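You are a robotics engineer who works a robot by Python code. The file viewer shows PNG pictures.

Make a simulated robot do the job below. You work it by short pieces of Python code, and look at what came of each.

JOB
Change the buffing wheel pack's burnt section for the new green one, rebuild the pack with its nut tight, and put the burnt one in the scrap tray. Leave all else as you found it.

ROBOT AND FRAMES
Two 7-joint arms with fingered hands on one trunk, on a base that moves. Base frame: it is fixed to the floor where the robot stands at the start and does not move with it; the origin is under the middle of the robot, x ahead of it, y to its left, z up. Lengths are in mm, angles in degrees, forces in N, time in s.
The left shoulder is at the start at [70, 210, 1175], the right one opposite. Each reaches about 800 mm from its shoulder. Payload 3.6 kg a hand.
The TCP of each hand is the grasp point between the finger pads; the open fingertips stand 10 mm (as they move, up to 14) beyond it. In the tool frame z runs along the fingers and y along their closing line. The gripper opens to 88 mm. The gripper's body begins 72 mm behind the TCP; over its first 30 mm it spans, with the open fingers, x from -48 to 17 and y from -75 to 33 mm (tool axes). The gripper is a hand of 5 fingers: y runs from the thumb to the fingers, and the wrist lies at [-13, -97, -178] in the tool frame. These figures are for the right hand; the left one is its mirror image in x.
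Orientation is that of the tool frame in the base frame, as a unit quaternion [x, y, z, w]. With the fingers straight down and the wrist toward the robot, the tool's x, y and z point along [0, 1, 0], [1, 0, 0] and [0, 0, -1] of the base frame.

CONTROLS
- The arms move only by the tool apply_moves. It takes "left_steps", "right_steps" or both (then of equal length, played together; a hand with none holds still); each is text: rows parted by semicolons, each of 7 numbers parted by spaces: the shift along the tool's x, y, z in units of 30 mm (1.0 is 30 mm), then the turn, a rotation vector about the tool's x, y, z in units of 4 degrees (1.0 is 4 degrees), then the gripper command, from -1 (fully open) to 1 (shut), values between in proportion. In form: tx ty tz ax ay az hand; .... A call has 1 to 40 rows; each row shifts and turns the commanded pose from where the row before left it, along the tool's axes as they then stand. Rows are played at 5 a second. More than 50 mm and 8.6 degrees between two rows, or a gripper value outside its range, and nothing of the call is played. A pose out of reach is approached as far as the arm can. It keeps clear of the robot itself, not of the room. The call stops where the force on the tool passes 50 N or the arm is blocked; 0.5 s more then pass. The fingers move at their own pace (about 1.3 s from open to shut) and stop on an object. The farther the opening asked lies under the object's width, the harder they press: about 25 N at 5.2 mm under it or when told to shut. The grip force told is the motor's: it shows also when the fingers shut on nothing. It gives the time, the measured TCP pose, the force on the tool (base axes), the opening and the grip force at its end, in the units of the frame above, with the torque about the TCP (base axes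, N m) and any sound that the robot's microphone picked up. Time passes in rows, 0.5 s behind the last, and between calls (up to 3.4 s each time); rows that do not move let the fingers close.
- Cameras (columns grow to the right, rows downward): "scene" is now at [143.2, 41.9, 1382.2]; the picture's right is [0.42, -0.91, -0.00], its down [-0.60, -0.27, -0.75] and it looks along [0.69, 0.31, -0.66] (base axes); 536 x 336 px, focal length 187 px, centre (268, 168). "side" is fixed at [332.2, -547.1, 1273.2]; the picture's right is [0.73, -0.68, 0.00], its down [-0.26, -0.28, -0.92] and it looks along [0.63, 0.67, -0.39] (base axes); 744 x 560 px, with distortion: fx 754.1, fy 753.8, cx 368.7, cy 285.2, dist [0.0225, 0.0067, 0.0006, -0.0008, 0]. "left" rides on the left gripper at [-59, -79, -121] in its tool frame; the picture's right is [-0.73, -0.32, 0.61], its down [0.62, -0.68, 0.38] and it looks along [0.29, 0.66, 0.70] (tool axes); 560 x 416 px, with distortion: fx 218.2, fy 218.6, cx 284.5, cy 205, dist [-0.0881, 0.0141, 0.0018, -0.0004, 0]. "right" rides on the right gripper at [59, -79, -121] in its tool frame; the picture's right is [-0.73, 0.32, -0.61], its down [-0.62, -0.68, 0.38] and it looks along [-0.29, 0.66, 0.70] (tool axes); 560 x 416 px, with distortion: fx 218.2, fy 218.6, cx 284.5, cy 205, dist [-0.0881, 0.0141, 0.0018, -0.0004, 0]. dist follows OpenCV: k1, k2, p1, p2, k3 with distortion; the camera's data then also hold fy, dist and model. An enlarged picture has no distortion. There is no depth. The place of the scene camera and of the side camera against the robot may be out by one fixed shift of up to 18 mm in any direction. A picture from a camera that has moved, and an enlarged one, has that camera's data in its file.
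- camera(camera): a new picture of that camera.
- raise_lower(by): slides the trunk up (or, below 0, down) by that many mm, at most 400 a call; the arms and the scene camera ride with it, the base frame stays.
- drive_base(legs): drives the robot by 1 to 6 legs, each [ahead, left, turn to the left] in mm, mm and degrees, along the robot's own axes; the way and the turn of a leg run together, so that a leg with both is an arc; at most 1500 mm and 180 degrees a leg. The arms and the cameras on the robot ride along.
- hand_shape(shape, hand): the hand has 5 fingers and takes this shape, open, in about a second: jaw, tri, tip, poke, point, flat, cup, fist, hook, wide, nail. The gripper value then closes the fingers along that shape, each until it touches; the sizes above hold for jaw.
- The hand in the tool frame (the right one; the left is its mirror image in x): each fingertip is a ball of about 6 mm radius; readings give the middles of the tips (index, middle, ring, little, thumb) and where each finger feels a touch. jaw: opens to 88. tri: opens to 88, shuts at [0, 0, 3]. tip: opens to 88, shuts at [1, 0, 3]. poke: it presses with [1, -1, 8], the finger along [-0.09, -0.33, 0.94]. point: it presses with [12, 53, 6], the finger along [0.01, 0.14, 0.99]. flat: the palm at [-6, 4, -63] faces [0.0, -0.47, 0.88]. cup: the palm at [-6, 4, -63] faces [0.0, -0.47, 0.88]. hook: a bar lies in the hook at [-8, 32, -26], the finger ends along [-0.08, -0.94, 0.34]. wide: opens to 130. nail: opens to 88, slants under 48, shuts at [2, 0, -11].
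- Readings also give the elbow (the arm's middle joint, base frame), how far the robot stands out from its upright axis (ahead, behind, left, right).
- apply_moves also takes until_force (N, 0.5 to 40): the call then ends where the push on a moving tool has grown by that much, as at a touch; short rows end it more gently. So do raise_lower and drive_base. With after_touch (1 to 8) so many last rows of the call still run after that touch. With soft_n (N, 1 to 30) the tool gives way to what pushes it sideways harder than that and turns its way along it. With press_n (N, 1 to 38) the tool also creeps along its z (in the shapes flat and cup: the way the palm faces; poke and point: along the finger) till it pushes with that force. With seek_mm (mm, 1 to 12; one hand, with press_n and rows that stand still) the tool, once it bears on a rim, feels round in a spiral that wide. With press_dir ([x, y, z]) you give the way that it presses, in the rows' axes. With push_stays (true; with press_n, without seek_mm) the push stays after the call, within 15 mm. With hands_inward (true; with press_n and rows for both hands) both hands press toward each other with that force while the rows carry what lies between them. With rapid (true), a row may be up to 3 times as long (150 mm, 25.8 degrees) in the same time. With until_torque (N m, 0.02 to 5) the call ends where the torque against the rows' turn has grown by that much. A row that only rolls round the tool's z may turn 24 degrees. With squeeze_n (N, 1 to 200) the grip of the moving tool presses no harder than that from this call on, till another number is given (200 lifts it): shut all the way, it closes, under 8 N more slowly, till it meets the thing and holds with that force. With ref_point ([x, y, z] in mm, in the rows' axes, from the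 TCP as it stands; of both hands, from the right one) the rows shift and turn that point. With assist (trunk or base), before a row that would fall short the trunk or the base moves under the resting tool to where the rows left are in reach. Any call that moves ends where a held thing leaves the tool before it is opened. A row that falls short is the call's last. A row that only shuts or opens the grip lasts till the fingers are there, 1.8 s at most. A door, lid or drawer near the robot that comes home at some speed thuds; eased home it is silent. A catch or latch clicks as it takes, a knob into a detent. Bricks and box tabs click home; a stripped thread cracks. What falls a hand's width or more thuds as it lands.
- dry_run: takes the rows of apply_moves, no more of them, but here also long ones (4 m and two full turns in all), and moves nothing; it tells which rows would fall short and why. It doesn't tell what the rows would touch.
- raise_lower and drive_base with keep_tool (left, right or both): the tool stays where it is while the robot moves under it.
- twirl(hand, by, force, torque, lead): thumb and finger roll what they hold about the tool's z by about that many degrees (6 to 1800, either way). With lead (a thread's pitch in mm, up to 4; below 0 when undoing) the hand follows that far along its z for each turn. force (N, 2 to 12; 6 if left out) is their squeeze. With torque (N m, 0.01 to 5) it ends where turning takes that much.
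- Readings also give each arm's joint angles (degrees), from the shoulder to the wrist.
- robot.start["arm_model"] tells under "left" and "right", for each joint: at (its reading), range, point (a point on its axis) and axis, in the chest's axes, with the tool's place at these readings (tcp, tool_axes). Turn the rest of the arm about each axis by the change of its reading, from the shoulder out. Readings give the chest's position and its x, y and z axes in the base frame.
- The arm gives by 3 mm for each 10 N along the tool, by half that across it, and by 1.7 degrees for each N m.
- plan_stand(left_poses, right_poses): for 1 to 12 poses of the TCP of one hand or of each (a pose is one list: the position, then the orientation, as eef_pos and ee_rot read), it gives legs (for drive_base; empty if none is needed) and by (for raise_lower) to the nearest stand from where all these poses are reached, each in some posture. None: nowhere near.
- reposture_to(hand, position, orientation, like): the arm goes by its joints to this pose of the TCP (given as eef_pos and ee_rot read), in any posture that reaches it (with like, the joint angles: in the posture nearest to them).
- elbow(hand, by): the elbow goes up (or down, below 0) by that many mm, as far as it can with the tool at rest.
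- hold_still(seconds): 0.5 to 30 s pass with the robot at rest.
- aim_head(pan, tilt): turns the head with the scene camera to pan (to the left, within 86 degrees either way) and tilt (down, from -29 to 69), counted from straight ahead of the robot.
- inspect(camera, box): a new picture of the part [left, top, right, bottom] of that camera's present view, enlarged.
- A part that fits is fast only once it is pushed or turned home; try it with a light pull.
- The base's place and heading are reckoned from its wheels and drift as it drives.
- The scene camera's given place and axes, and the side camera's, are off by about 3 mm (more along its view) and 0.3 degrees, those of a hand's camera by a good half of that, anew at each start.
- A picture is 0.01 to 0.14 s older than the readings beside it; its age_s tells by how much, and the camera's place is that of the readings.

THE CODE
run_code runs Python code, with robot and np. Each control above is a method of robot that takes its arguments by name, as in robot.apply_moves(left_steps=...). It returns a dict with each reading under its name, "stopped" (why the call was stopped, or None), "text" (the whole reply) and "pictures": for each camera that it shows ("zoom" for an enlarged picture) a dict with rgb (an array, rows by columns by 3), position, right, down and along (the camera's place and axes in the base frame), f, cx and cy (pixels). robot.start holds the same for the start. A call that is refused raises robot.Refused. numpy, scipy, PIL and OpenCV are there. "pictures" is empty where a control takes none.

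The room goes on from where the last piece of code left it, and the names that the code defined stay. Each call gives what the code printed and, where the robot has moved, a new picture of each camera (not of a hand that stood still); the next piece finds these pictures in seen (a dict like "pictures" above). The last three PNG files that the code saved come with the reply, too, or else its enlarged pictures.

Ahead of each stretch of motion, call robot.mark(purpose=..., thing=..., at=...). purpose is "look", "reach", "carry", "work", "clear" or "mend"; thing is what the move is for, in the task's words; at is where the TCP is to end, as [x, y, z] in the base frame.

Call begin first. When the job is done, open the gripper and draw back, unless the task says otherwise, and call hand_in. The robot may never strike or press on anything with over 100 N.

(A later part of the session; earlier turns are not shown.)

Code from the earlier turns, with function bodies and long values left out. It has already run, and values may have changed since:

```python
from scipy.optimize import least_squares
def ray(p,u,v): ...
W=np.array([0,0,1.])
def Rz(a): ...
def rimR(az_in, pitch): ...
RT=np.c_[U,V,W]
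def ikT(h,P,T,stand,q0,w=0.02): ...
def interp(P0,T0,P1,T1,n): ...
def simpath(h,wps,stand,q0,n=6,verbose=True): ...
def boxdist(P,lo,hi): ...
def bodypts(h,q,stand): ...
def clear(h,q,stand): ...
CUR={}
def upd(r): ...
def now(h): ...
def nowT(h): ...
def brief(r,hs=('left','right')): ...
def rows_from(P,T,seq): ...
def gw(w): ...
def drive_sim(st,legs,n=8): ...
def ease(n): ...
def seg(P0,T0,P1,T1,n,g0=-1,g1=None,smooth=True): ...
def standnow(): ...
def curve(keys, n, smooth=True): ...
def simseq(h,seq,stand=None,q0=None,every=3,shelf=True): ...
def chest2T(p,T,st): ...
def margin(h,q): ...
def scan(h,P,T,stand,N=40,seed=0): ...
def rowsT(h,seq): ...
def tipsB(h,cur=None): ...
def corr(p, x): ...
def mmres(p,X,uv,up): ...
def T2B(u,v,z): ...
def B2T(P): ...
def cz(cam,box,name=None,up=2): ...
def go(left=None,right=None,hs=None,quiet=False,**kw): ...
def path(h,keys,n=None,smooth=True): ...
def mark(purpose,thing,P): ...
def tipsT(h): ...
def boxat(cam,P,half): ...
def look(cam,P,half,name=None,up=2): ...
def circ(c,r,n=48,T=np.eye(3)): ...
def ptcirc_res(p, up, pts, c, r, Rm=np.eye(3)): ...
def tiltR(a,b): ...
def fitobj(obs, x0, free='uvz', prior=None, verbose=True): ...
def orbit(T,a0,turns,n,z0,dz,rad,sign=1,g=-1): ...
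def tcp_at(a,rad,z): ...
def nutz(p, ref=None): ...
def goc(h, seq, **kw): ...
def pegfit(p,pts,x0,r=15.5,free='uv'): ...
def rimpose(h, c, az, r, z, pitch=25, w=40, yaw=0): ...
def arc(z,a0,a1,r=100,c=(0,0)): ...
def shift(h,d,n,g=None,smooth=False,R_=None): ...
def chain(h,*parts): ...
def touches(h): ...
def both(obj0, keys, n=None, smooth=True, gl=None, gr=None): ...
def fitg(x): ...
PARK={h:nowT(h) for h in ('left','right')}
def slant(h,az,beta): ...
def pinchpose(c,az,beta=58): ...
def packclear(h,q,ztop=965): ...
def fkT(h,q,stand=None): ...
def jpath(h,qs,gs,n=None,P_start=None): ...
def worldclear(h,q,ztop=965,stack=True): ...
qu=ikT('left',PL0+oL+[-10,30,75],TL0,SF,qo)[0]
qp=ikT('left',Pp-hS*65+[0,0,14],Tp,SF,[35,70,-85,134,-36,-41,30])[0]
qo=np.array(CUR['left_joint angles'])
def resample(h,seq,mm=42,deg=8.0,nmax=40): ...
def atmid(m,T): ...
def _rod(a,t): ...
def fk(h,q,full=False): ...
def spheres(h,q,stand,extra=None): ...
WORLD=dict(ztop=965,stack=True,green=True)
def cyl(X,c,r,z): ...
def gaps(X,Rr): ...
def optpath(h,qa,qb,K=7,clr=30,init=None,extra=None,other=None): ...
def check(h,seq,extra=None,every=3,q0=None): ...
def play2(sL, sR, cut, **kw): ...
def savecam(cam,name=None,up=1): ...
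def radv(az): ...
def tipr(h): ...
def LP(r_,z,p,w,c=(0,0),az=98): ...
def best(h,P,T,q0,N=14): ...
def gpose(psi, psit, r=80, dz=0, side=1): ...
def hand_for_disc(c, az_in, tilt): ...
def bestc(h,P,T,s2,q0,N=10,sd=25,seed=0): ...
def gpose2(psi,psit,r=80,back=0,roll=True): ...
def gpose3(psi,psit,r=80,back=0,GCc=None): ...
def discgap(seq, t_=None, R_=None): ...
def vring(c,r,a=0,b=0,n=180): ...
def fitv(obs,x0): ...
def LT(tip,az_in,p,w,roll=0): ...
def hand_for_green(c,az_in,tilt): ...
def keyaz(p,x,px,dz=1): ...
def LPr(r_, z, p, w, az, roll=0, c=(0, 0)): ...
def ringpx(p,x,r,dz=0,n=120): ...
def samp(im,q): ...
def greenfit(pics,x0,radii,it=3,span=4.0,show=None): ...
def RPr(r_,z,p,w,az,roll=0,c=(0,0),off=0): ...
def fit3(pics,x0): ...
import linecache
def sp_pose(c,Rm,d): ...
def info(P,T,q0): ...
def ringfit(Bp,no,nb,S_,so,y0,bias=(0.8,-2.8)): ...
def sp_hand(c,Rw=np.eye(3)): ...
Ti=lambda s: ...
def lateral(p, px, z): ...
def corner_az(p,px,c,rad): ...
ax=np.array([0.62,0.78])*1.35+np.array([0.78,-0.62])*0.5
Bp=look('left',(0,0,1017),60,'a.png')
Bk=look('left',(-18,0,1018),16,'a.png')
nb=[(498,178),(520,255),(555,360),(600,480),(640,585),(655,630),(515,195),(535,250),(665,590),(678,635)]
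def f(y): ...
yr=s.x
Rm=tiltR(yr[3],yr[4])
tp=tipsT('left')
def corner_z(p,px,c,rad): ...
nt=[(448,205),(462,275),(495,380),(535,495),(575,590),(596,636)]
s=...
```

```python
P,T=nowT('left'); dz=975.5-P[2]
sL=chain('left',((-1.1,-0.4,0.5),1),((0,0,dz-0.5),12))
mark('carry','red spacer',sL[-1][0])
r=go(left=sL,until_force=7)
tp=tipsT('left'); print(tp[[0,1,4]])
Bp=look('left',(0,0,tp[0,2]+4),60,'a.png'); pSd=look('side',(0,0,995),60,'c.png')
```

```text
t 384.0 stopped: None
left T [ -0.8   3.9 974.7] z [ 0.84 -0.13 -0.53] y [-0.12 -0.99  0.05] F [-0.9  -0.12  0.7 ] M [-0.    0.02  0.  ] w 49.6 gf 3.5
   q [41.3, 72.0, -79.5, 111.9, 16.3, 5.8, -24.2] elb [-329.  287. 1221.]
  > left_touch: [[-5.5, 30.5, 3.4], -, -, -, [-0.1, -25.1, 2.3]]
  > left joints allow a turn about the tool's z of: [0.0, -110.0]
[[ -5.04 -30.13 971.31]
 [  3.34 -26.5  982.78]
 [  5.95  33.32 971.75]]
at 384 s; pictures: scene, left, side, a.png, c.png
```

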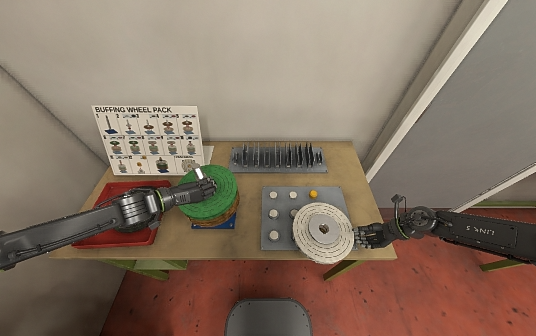

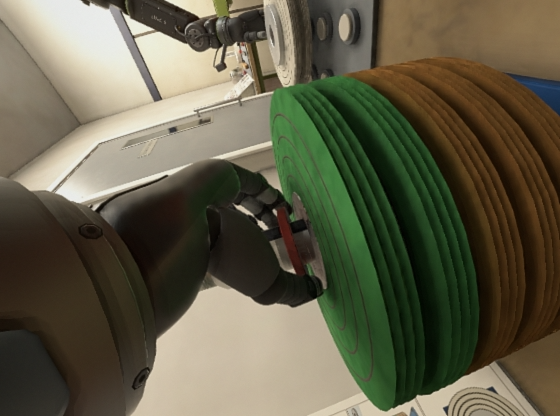

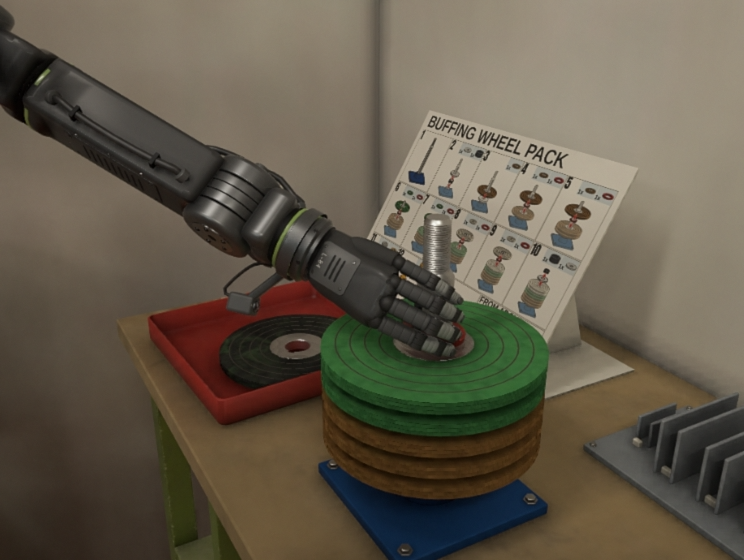

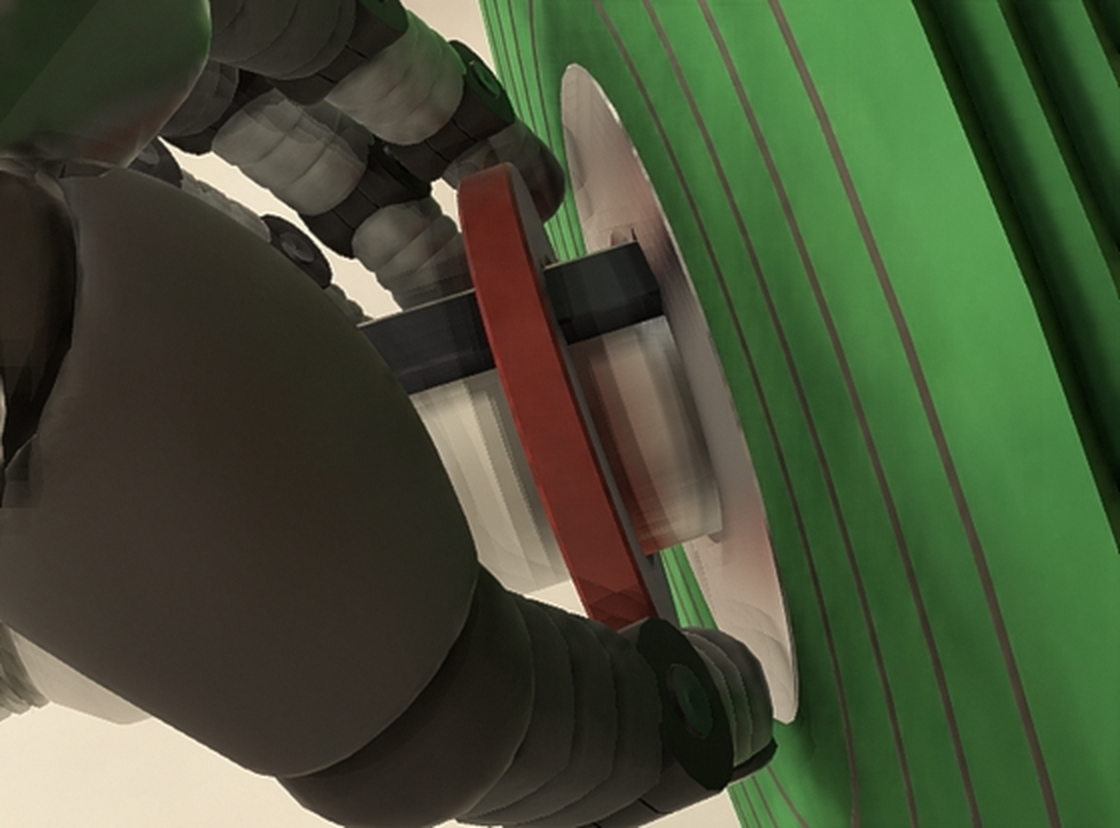

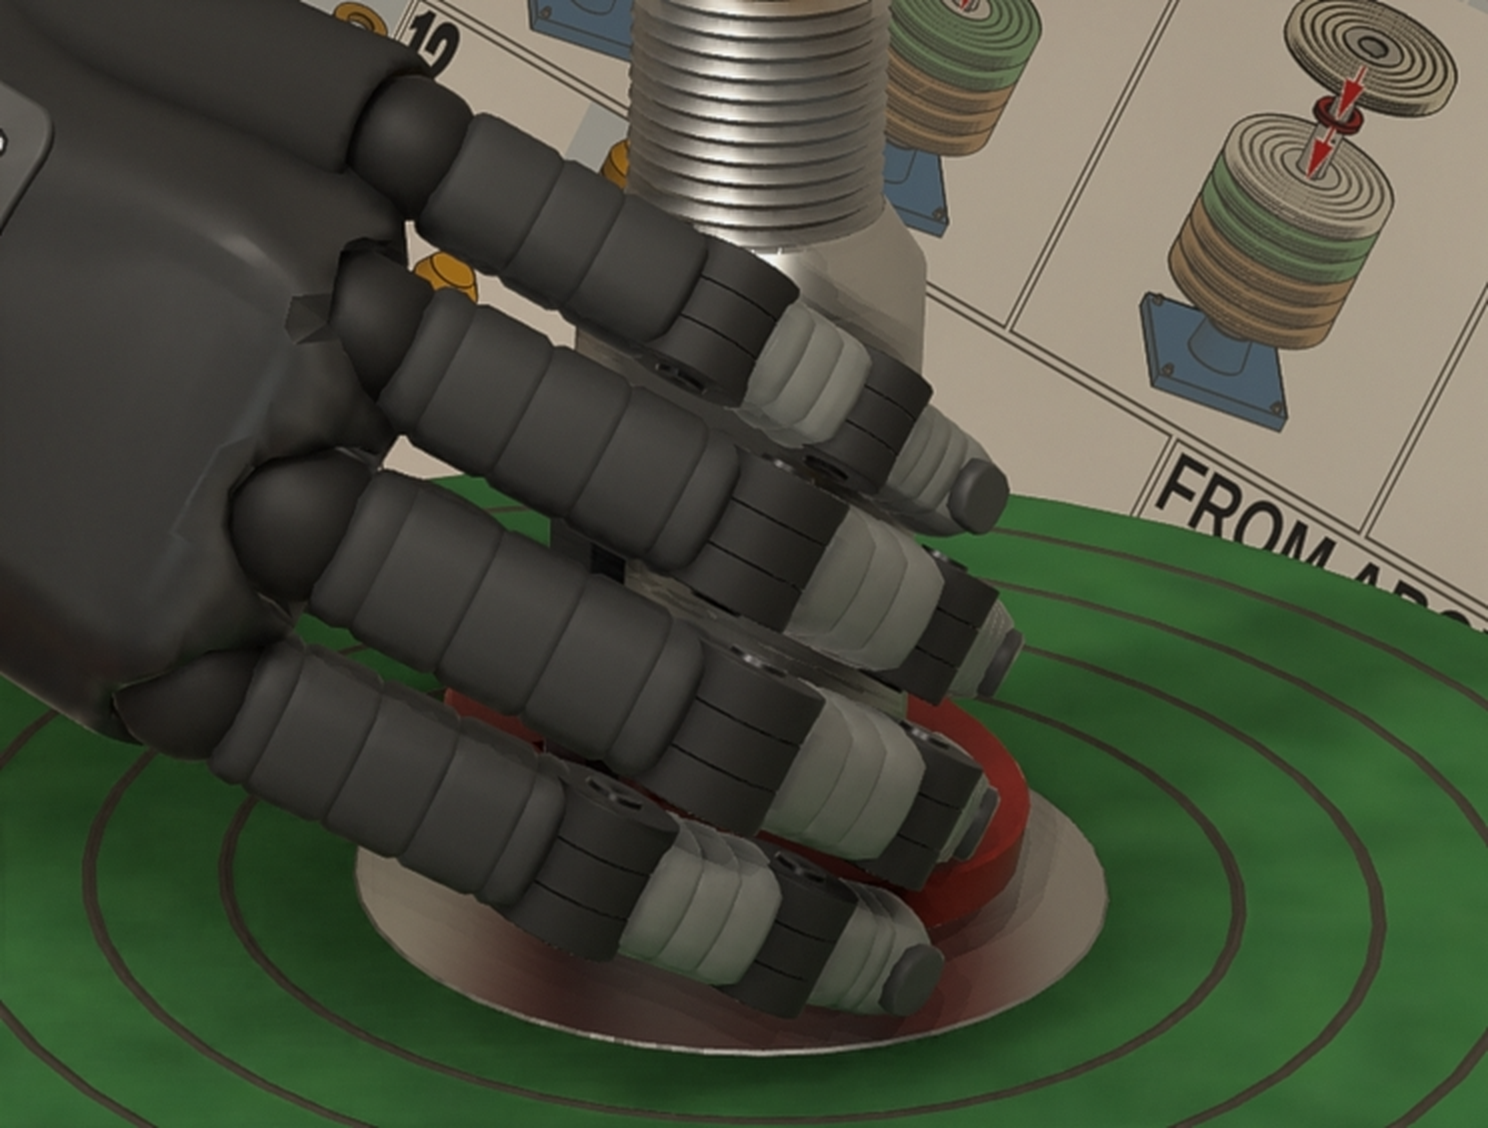

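```python
print(np.round(qo),np.round(qu),np.round(qp))
st=standnow(); WORLD.update(ztop=971,stack=True,green=False)
P,T=nowT('left'); qc=np.array(CUR['left_joint angles'],float); bk=radv(171)
qb=ikT('left',P+bk*55+W*22,T,st,qc)[0]; print(np.round(qb))
PLk,TLk=PARK['left']; PLw=PLk+Rz(-4)@np.array([0,38,0.5])
qw=ikT('left',PLw,TLk,st,qo)[0]; qv=ikT('left',PLw+[-6,22,50],TLk,st,qw)[0]
Qn=optpath('left',qb,qv,K=7,clr=35,init=np.linspace(qb,qv,9)[1:-1]+np.sin(np.linspace(0,np.pi,9)[1:-1])[:,None]*np.array([10,0,0,15,0,-15,0])); print(np.round(Qn))
for q in Qn:
    X,Rr,p_,t_=spheres('left',q,st); gp=gaps(X,Rr); print(np.round(p_),np.round(t_[:,2],2),int(gp.min()),np.unravel_index(gp.argmin(),gp.shape))
```

```text
[ 50.  26. -94.  95.  60. -46. 157.] [ 57.  34. -92. 111.  63. -53. 162.] [ 36.  73. -85. 136. -33. -41.  27.]
[ 16.  80. -56. 123.  23.   4. -34.]
[[ 16.  80. -56. 123.  23.   4. -34.]
 [ 25.  78. -59. 130.  28.  -9.  -9.]
 [ 33.  72. -63. 132.  32. -20.  15.]
 [ 40.  64. -67. 131.  36. -31.  39.]
 [ 45.  57. -72. 128.  39. -39.  63.]
 [ 48.  50. -78. 124.  43. -45.  87.]
 [ 51.  43. -83. 118.  48. -49. 112.]
 [ 53.  38. -88. 112.  55. -50. 136.]
 [ 54.  32. -92. 105.  62. -50. 159.]]
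[-55.  13. 997.] [ 0.84 -0.13 -0.53] 13 (np.int64(0), np.int64(12))
[ -57.  -26. 1025.] [ 0.66 -0.14 -0.73] 31 (np.int64(0), np.int64(12))
[ -57.  -66. 1033.] [ 0.42 -0.22 -0.88] 34 (np.int64(0), np.int64(12))
[ -63. -106. 1026.] [ 0.15 -0.35 -0.93] 36 (np.int64(0), np.int64(12))
[ -72. -145. 1012.] [-0.1  -0.49 -0.87] 38 (np.int64(0), np.int64(15))
[ -81. -181.  994.] [-0.26 -0.63 -0.74] 34 (np.int64(0), np.int64(17))
[ -88. -210.  970.] [-0.3  -0.76 -0.58] 34 (np.int64(0), np.int64(18))
[ -92. -231.  941.] [-0.22 -0.87 -0.45] 49 (np.int64(0), np.int64(18))
[ -97. -250.  910.] [-0.05 -0.91 -0.4 ] 26 (np.int64(3), np.int64(14))
at 384 s; pictures: none, as the robot has not moved
```

```python
sJ,_=jpath('left',[*Qn,qw],list(np.linspace(gw(70),gw(42),9))+[gw(42)]); 
d0=(P+bk*55+W*22)-fkT('left',qb)[0]; sJ[-1]=(PLw,TLk,gw(42)); print(d0,len(sJ))
rel=[(P,T,gw(62)),(P+W*1,T,gw(70)),(P+bk*8+W*5,T,gw(70)),(P+bk*28+W*12,T,gw(70)),(P+bk*52+W*21,T,gw(70))]
body=resample('left',rel[-1:]+sJ[2:],mm=45,deg=8.3,nmax=60)
body=[b for b in body if np.linalg.norm(b[0]-P)>57]
sL=rel+body; print(len(sL))
check('left',sL,every=3)
t=robot.dry_run(left_steps=rowsT('left',sL[:40]))['text']; print(t[:400])
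```

```text
[-0.02 -0.   -0.  ] 43
46
2 [ -9.   5. 980.] e 0.0 q [ 39.  73. -78. 114.  17.   5. -25.] dq 2 gap -3 (0, 12)
5 [ -54.    2. 1005.] e 0.0 q [ 19.  80. -58. 125.  25.   1. -29.] dq 3 gap 18 (0, 12)
8 [ -57.  -24. 1024.] e 0.0 q [ 20.  77. -54. 130.  34.  -8. -18.] dq 3 gap 30 (0, 12)
11 [ -56.  -47. 1031.] e 0.0 q [ 20.  73. -49. 131.  39. -17.  -6.] dq 3 gap 33 (0, 12)
14 [ -58.  -73. 1033.] e 0.0 q [ 20.  66. -46. 132.  42. -27.   6.] dq 4 gap 33 (0, 12)
17 [ -62.  -97. 1028.] e 0.0 q [ 19.  60. -44. 131.  44. -36.  18.] dq 4 gap 33 (0, 12)
20 [ -67. -122. 1021.] e 0.0 q [ 19.  53. -42. 130.  45. -45.  31.] dq 4 gap 48 (0, 12)
23 [ -72. -146. 1012.] e 0.0 q [ 19.  46. -42. 128.  45. -53.  43.] dq 4 gap 38 (0, 15)
26 [ -78. -169. 1001.] e 0.0 q [ 18.  40. -41. 125.  44. -60.  56.] dq 4 gap 36 (0, 17)
29 [ -83. -189.  988.] e 0.0 q [ 17.  34. -41. 122.  44. -67.  69.] dq 4 gap 37 (0, 17)
32 [ -87. -206.  973.] e 0.0 q [ 16.  28. -40. 119.  43. -73.  82.] dq 4 gap 34 (0, 18)
35 [ -90. -220.  957.] e 0.0 q [ 14.  23. -39. 116.  42. -78.  94.] dq 4 gap 38 (0, 18)
38 [ -92. -232.  940.] e 0.0 q [ 15.  21. -41. 112.  42. -80. 108.] dq 5 gap 50 (0, 18)
41 [ -97. -242.  925.] e 0.0 q [ 17.  21. -45. 109.  45. -80. 129.] dq 6 gap 40 (3, 14)
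44 [ -92. -265.  878.] e 0.0 q [ 17.  16. -48.  98.  44. -76. 133.] dq 5 gap -5 (3, 14)
45 [ -91. -272.  860.] e 0.0 q [ 17.  15. -49.  94.  43. -73. 131.] dq 4 gap -9 (3, 13)
every row is in reach
left fingertips at the last pose, as now bent (base frame): [[656.0, -349.0, 906.0], [643.0, -342.0, 905.0], [631.0, -333.0, 906.0], [625.0, -318.0, 905.0], [622.0, -361.0, 959.0]]
at 384 s; pictures: scene, side
```

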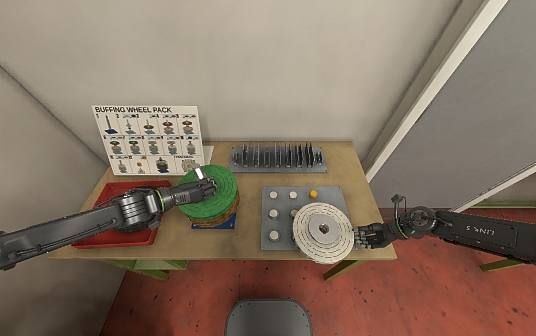

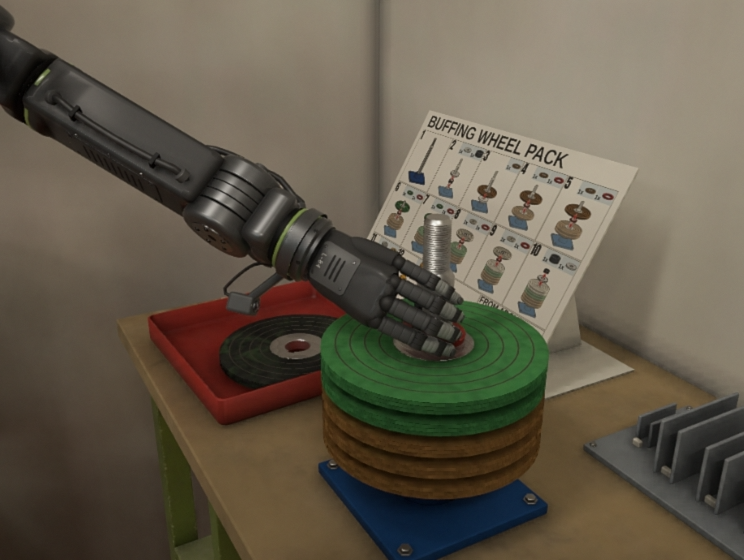

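```python
mark('clear','red spacer',sL[5][0])
r=go(left=sL[:6],squeeze_n=200)
Bp=look('left',(0,0,972),45,'a.png'); pSd=look('side',(0,0,985),60,'c.png')
```

```text
t 386.9 stopped: None
left T [ -54.4    3.1 1003.5] z [ 0.81 -0.14 -0.58] y [-0.08 -0.99  0.12] F [ 0.51 -0.39  0.4 ] M [-0.04  0.    0.02] w 69.1 gf 0.1
   q [19.2, 80.1, -58.3, 125.2, 25.3, 1.8, -29.6] elb [-374.  301. 1240.]
  > left joints allow a turn about the tool's z of: [0.0, 0.0]
at 387 s; pictures: scene, left, side, a.png, c.png
```

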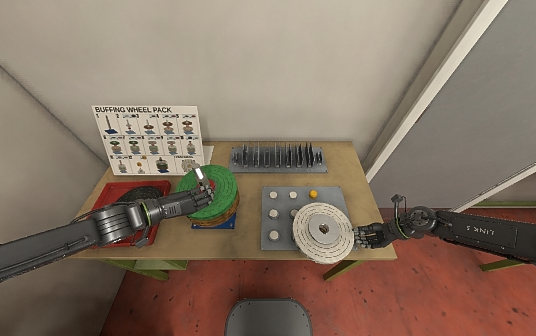

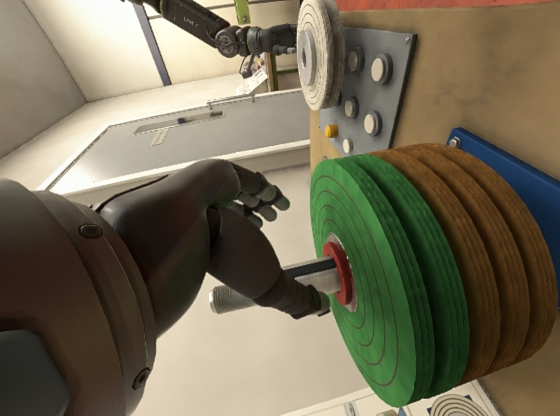

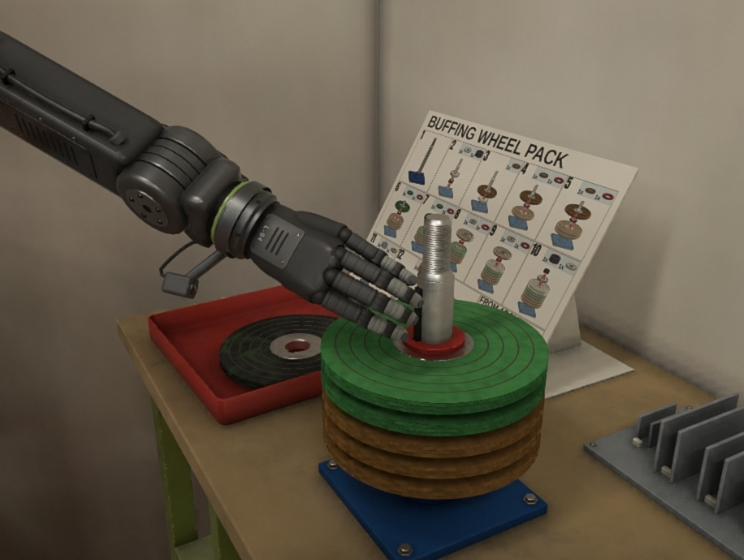

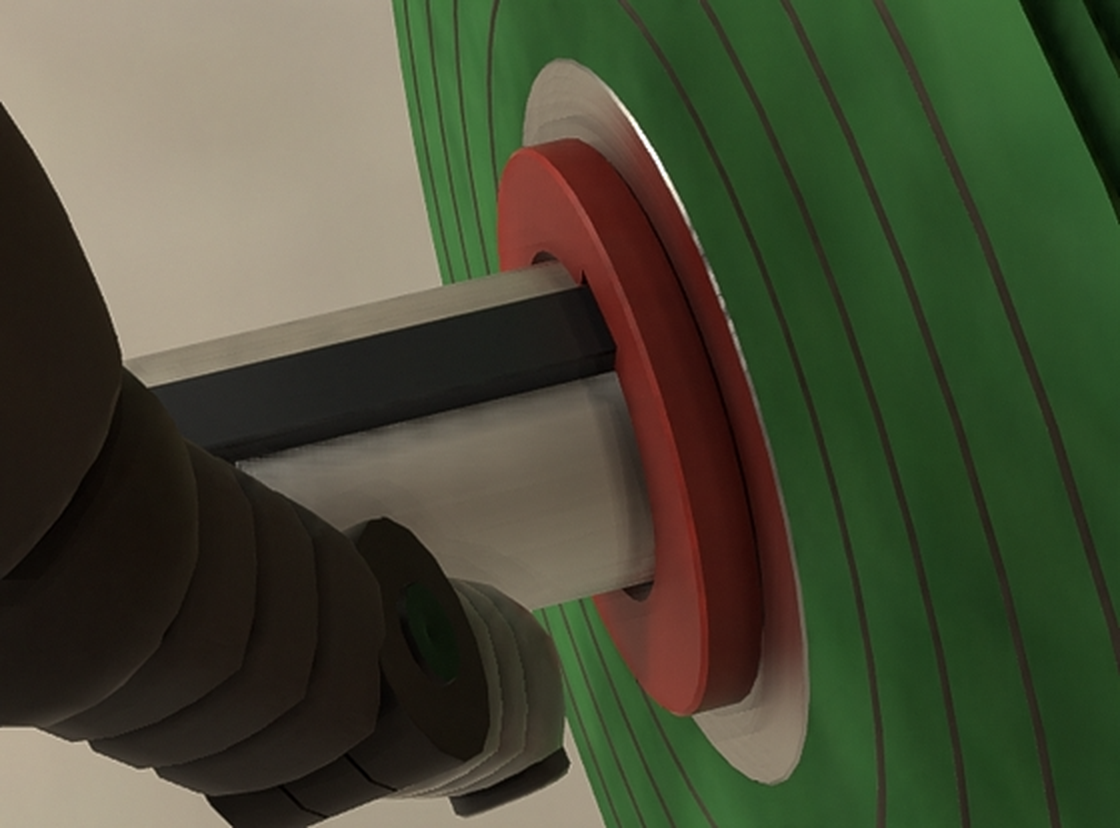

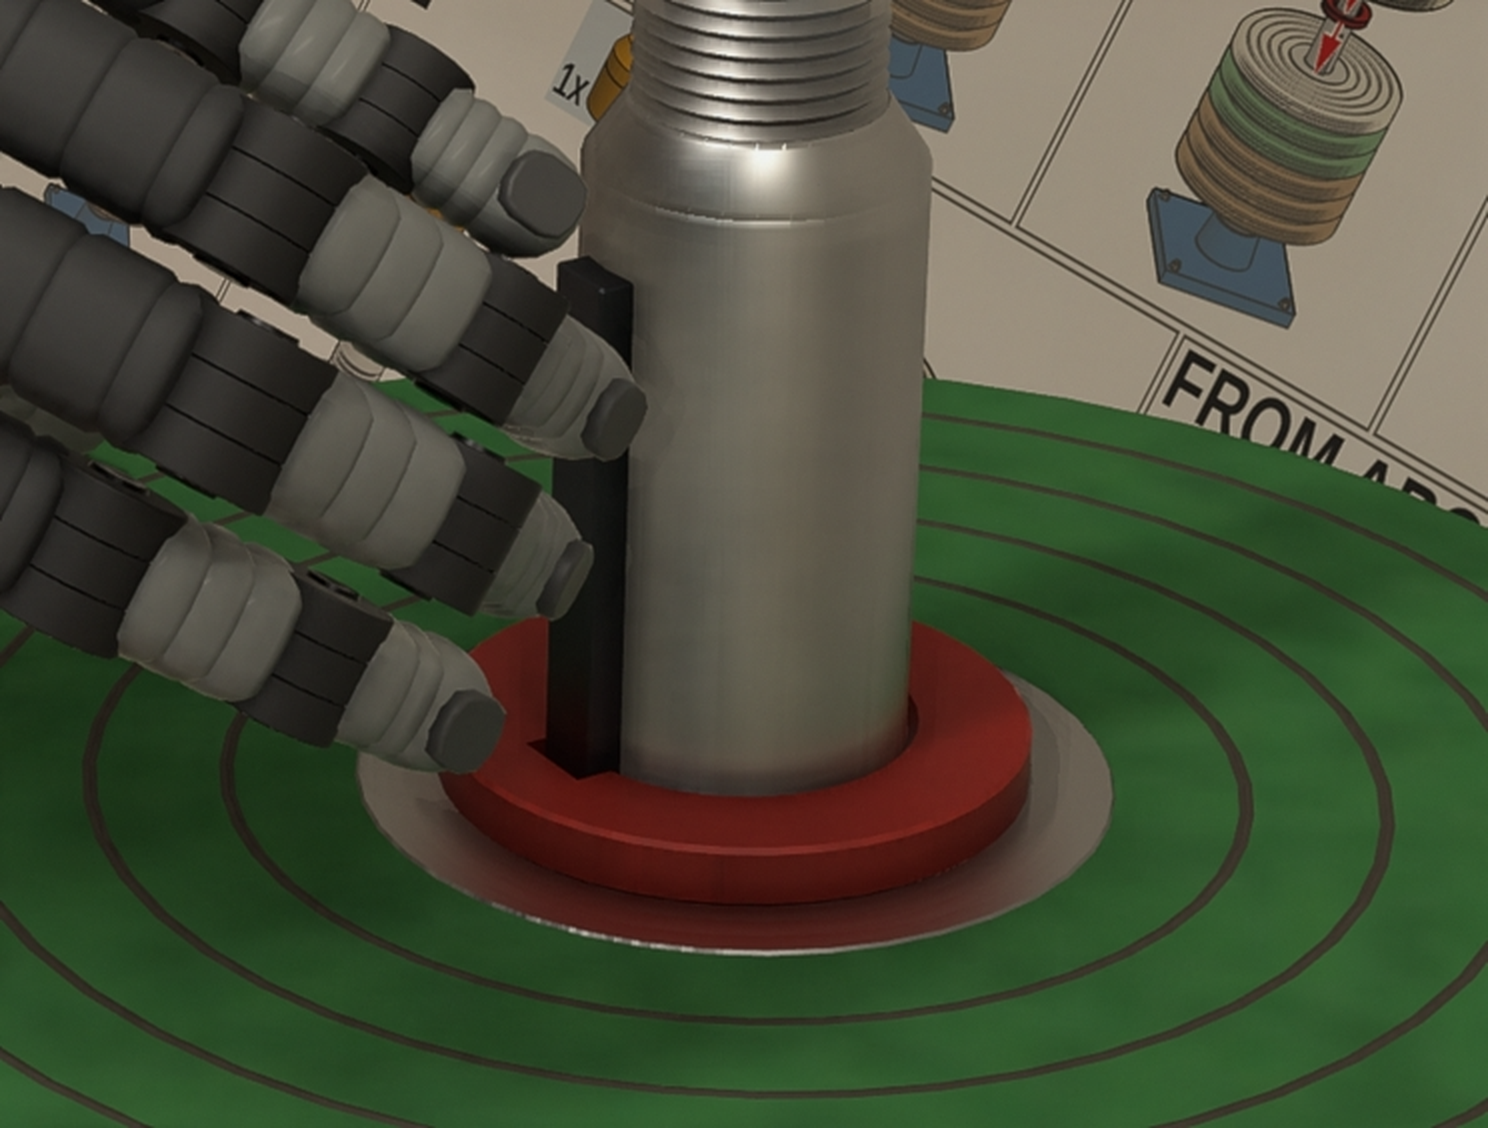

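```python
s2=sL[6:]; s2[-1]=(PLw+[0,2,3],TLk,gw(42))
t=robot.dry_run(left_steps=rowsT('left',s2))['text']; print(t[:300]); assert t.startswith('every')
mark('reach','white sections and flange',s2[-1][0])
r=go(left=s2,hs=('left','right'))
print(tipsT('left')); print(tipsT('right'))
cS=np.array([-106,-390,887.])
pB=look('right',cS,115,'a.png'); pD=look('left',cS,115,'b.png'); pF=look('scene',cS,20,'c.png')
```

```text
every row is in reach
left fingertips at the last pose, as now bent (base frame): [[644.0, -377.0, 826.0], [629.0, -372.0, 826.0], [618.0, -366.0, 827.0], [609.0, -350.0, 831.0], [626.0, -406.0, 901.0]]
t 395.4 stopped: None
left T [ -92.6 -272.1  863.5] z [-0.04 -0.92 -0.4 ] y [ 0.06  0.4  -0.92] F [-0.56  0.58  0.2 ] M [ 0.03 -0.    0.03] w 42.1 gf 0.0
   q [24.7, 20.9, -59.9, 95.5, 48.8, -66.2, 139.1] elb [-275.   93. 1050.]
right T [-112.  -504.7  857.2] z [ 0.08  0.91 -0.41] y [ 0.   -0.41 -0.91] F [-0.32  0.03  0.8 ] M [ 0.02  0.   -0.02] w 40.9 gf 0.2
   q [63.2, 72.4, -115.1, 95.0, -60.9, 29.7, -92.7] elb [-311. -703. 1243.]
  > left joints allow a turn about the tool's z of: [180.0, -100.0]
[[ -85.71 -264.84  837.94]
 [ -99.81 -264.82  836.97]
 [-113.69 -260.37  837.82]
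 [-126.26 -249.    839.45]
 [ -94.35 -285.27  888.37]]
[[-106.66 -511.7   832.73]
 [-121.06 -513.14  831.14]
 [-135.48 -513.83  831.95]
 [-147.78 -523.63  833.71]
 [-111.5  -491.91  881.71]]
at 395 s; pictures: scene, left, side, a.png, b.png, c.png
```

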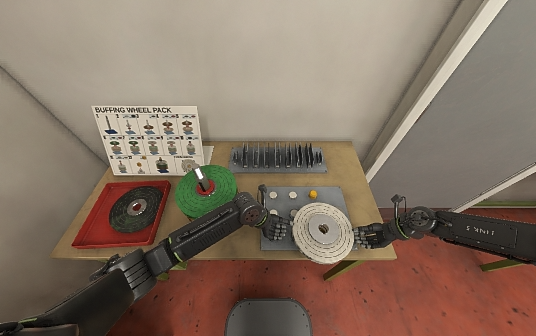

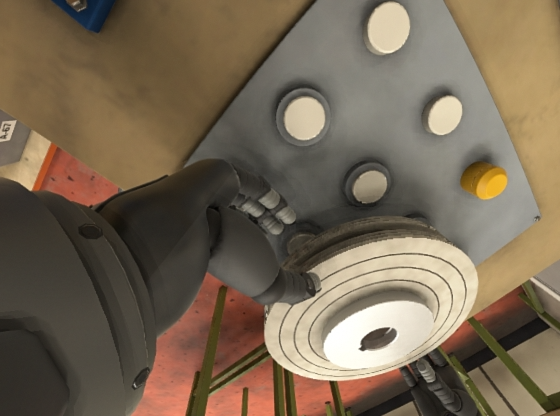

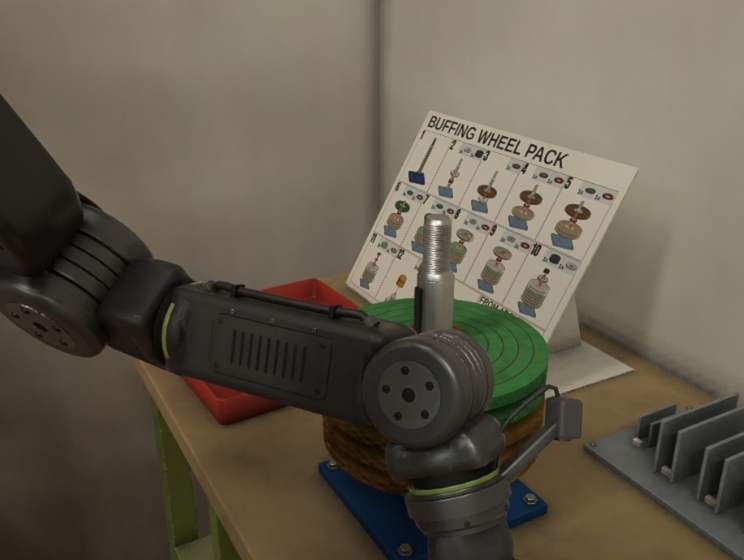

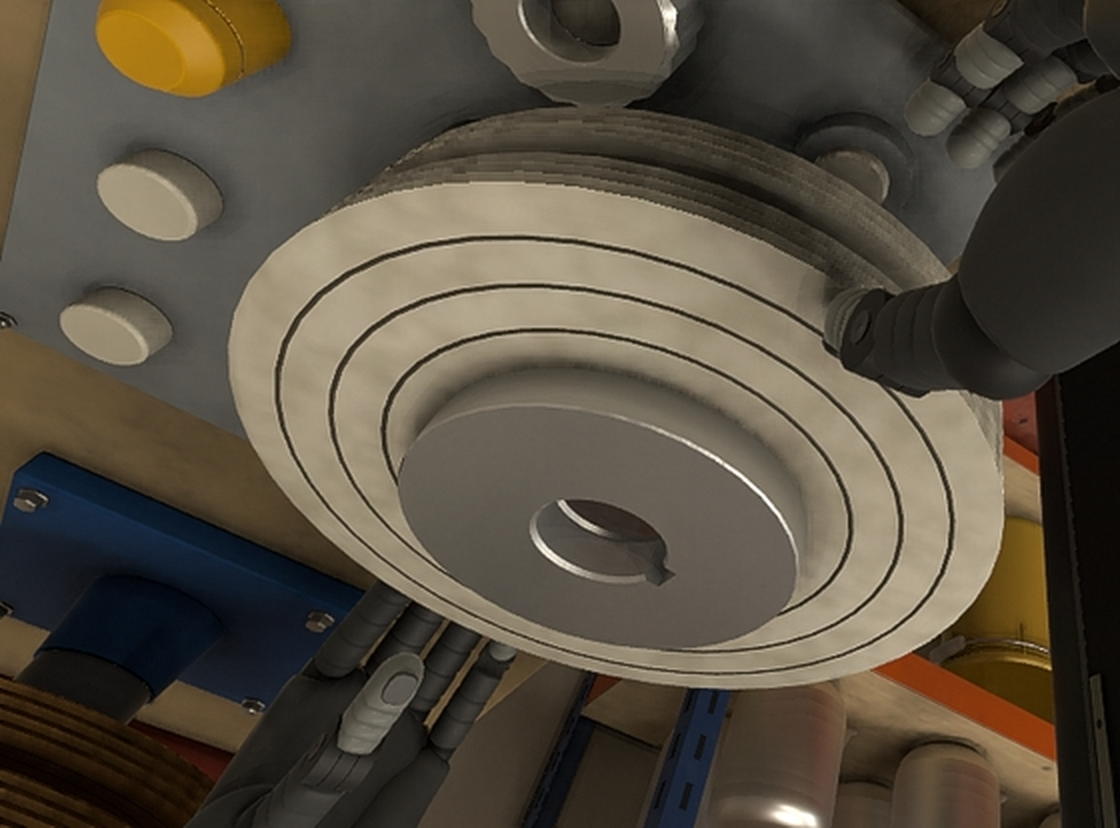

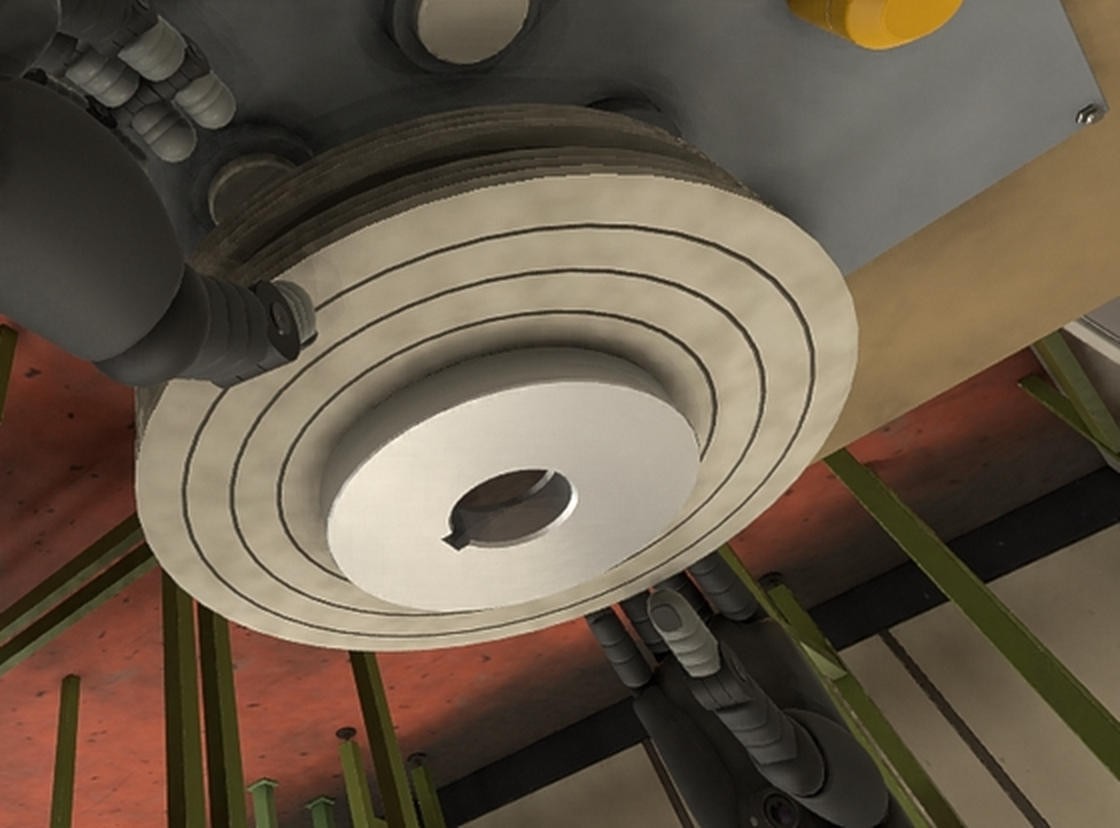

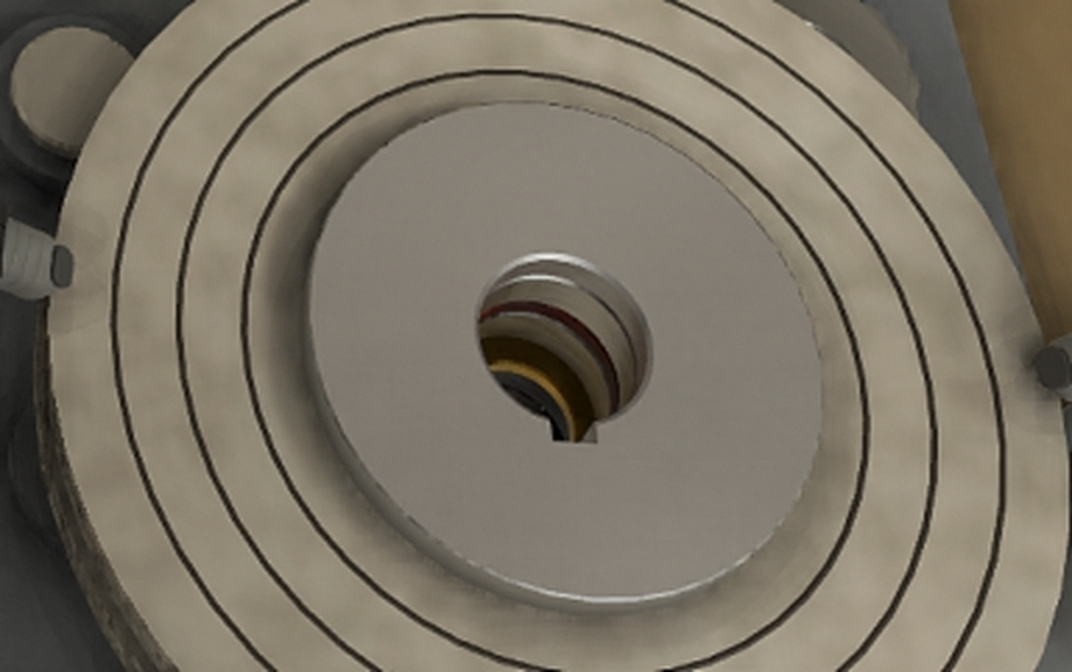

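```python
oR=[(pB,2,[(400,480),(420,435),(480,408),(560,407),(660,432),(740,475),(795,545),(790,600),(745,637),(670,648),(570,635),(470,585),(415,525)],49.7,0),(pB,2,[(229,350),(245,285),(310,225),(410,190),(520,182),(640,198),(760,240),(1002,500),(985,590),(920,655),(800,686),(700,686),(560,665),(400,585),(290,490),(245,420)],100,-12.2)]
oL_=[(pD,2,[(328,530),(350,480),(420,425),(520,390),(600,381),(670,402),(700,460),(680,520),(610,570),(520,603),(430,610),(360,587)],49.7,0),(pD,2,[(136,480),(150,560),(220,622),(340,650),(480,642),(600,612),(720,545),(810,460),(857,350),(840,270),(770,210),(680,180),(580,175),(470,190),(360,230)],100,-12.2)]
oS=[(pF,2,[(311,290),(335,195),(410,125),(520,101),(640,125),(750,210),(815,330),(815,440),(760,545),(650,597),(550,590),(440,535),(350,430)],49.7,0)]
xr=fitobj(oR,cS,'uvzab'); xl=fitobj(oL_,cS,'uvzab'); xs=fitobj(oS,cS,'uv')
print(keyaz(pF,xs,(553,441),0),keyaz(pF,xs,(596,443),0),keyaz(pB,xr,(660,585),0),keyaz(pB,xr,(675,573),0),keyaz(pD,xl,(443,537),0),keyaz(pD,xl,(458,550),0))
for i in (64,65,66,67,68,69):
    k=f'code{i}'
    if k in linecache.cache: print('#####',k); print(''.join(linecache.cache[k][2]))
print(PARK['left'][1],PARK['right'][1])
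```

```text
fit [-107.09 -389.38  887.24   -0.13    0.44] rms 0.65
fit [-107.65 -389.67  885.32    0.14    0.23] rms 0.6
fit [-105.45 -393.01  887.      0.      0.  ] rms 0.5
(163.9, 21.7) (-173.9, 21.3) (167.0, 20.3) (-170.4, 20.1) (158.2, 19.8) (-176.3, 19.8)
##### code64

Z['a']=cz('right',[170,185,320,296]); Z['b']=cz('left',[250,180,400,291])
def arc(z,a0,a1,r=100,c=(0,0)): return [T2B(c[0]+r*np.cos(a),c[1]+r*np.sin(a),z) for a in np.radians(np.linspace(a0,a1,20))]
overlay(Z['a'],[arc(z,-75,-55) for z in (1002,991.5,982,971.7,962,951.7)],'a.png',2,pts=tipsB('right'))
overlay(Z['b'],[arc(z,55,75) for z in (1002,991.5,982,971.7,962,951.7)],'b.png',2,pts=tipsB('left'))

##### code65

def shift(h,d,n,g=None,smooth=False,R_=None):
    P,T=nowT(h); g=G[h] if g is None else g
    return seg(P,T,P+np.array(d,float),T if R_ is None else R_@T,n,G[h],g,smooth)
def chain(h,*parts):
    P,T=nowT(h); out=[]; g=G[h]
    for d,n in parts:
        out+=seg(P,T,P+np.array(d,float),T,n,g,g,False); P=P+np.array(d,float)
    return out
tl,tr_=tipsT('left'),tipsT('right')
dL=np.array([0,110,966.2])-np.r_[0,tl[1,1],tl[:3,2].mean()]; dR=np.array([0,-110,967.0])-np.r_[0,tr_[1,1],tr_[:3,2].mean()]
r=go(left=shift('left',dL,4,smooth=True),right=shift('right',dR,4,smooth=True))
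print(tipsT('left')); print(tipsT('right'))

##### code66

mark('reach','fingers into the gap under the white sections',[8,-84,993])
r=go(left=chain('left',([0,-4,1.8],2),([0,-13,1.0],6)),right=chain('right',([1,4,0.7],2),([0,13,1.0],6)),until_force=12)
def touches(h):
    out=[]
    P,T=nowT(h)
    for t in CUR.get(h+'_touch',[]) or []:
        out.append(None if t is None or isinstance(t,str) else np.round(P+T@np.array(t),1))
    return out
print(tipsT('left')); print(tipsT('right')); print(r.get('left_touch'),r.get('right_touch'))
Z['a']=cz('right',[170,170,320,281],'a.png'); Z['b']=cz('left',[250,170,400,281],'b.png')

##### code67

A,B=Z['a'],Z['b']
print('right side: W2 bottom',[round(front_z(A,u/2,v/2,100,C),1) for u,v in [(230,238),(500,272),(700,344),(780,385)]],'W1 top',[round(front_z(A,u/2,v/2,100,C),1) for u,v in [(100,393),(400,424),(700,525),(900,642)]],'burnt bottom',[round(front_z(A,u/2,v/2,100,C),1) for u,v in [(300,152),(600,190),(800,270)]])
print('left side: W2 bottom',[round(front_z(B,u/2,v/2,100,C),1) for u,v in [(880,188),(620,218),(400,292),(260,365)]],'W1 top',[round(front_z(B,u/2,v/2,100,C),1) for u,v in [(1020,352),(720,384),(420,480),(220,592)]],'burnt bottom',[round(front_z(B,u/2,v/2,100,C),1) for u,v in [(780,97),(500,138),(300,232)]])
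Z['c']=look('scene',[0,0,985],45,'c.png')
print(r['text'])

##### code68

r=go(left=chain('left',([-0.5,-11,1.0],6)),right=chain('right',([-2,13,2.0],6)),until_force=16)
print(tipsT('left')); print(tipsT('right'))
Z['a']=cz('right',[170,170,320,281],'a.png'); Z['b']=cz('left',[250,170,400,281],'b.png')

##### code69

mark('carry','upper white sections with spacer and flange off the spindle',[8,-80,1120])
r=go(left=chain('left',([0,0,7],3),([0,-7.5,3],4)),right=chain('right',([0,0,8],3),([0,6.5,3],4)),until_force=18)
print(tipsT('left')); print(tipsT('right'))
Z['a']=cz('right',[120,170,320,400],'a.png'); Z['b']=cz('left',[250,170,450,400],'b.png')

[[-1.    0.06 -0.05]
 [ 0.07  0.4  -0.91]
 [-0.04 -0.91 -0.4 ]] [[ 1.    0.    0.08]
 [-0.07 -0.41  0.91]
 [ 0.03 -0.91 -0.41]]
at 395 s; pictures: none, as the robot has not moved
```

```python
cS=np.array([-107.3,-389.6])
def rowpose(h,c,az,r_,z,p,w,roll=0):
    # middle fingertip at azimuth az, radius r_, height z; fingers pointing radially
    sx=1 if h=='right' else -1; T=rimR(az+180,p)@Rz(roll); tip=np.r_[np.array(c)+r_*radv(az)[:2],z]
    return (tip-T@np.array([-9*sx,w/2+5.5,2.6]),T,gw(w))
AZL,AZR=87.5,-92.5
kL=[rowpose('left',cS,AZL,112,833,24,46),rowpose('left',cS,AZL,85,833,24,46)]
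kR=[rowpose('right',cS,AZR,112,832.3,24,46),rowpose('right',cS,AZR,85,832.3,24,46)]
print(kL[0][0]-nowT('left')[0],kR[0][0]-nowT('right')[0])
sL=path('left',kL,n=8); sR=path('right',kR,n=8)
for s_ in ease(9):
    sL.append((kL[1][0]+W*42*s_,kL[1][1],kL[1][2])); sR.append((kR[1][0]+W*42*s_,kR[1][1],kR[1][2]))
check('left',sL,every=9); check('right',sR,every=9)
mark('carry','white sections and flange',sR[-1][0])
r=go(sL,sR,until_force=12)
print(tipsT('left')); print(tipsT('right'))
c_=np.r_[cS,925]
pB=look('right',c_,115,'a.png'); pD=look('left',c_,115,'b.png'); pF=look('scene',c_,20,'c.png')
```

```text
[ -1.27 -15.17  -3.41] [ 9.26 12.02  2.19]
8 [ -95. -314.  862.] e 0.0 q [ 26.  13. -62.  90.  46. -67. 143.] dq 0 gap -16 (2, 13)
16 [ -95. -314.  902.] e 0.0 q [ 28.  14. -61.  97.  47. -73. 147.] dq 0 gap -16 (2, 13)
8 [-102. -466.  861.] e 0.0 q [  66.   68. -117.   96.  -65.   31.  -85.] dq 0 gap -17 (2, 13)
16 [-102. -466.  901.] e 0.0 q [  72.   73. -117.  103.  -70.   35.  -78.] dq 0 gap -17 (2, 13)
t 400.1 stopped: None
left T [ -92.7 -315.6  903.2] z [-0.04 -0.91 -0.41] y [ 0.02  0.41 -0.91] F [ 1.14  1.21 -3.  ] M [-0.06 -0.05  0.02] w 45.0 gf 0.0
   q [28.0, 14.8, -60.5, 97.5, 46.7, -73.4, 147.3] elb [-257.   58. 1046.]
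right T [ -99.9 -465.5  900.3] z [ 0.04  0.91 -0.41] y [-0.01 -0.41 -0.91] F [-0.32 -0.8  -3.  ] M [ 0.08 -0.02  0.  ] w 45.1 gf 0.1
   q [71.5, 72.7, -116.3, 103.7, -71.7, 35.0, -76.6] elb [-304. -703. 1260.]
  > left_touch: [[-5.3, 30.1, -11.6], -, -, [35.2, 25.9, -11.3], -]
  > right_touch: [[7.3, 29.6, -10.4], -, -, [-35.8, 26.3, -10.6], -]
  > left joints allow a turn about the tool's z of: [360.0, -60.0]
  > right joints allow a turn about the tool's z of: [70.0, -30.0]
[[ -86.91 -306.97  875.65]
 [-101.61 -306.51  875.3 ]
 [-115.74 -302.43  876.35]
 [-127.73 -292.68  879.22]
 [ -92.88 -329.44  928.79]]
[[ -93.54 -473.33  871.97]
 [-108.87 -473.75  872.7 ]
 [-123.61 -476.56  873.28]
 [-135.91 -485.27  877.1 ]
 [ -98.63 -452.21  925.69]]
at 400 s; pictures: scene, right, left, side, a.png, b.png, c.png
```

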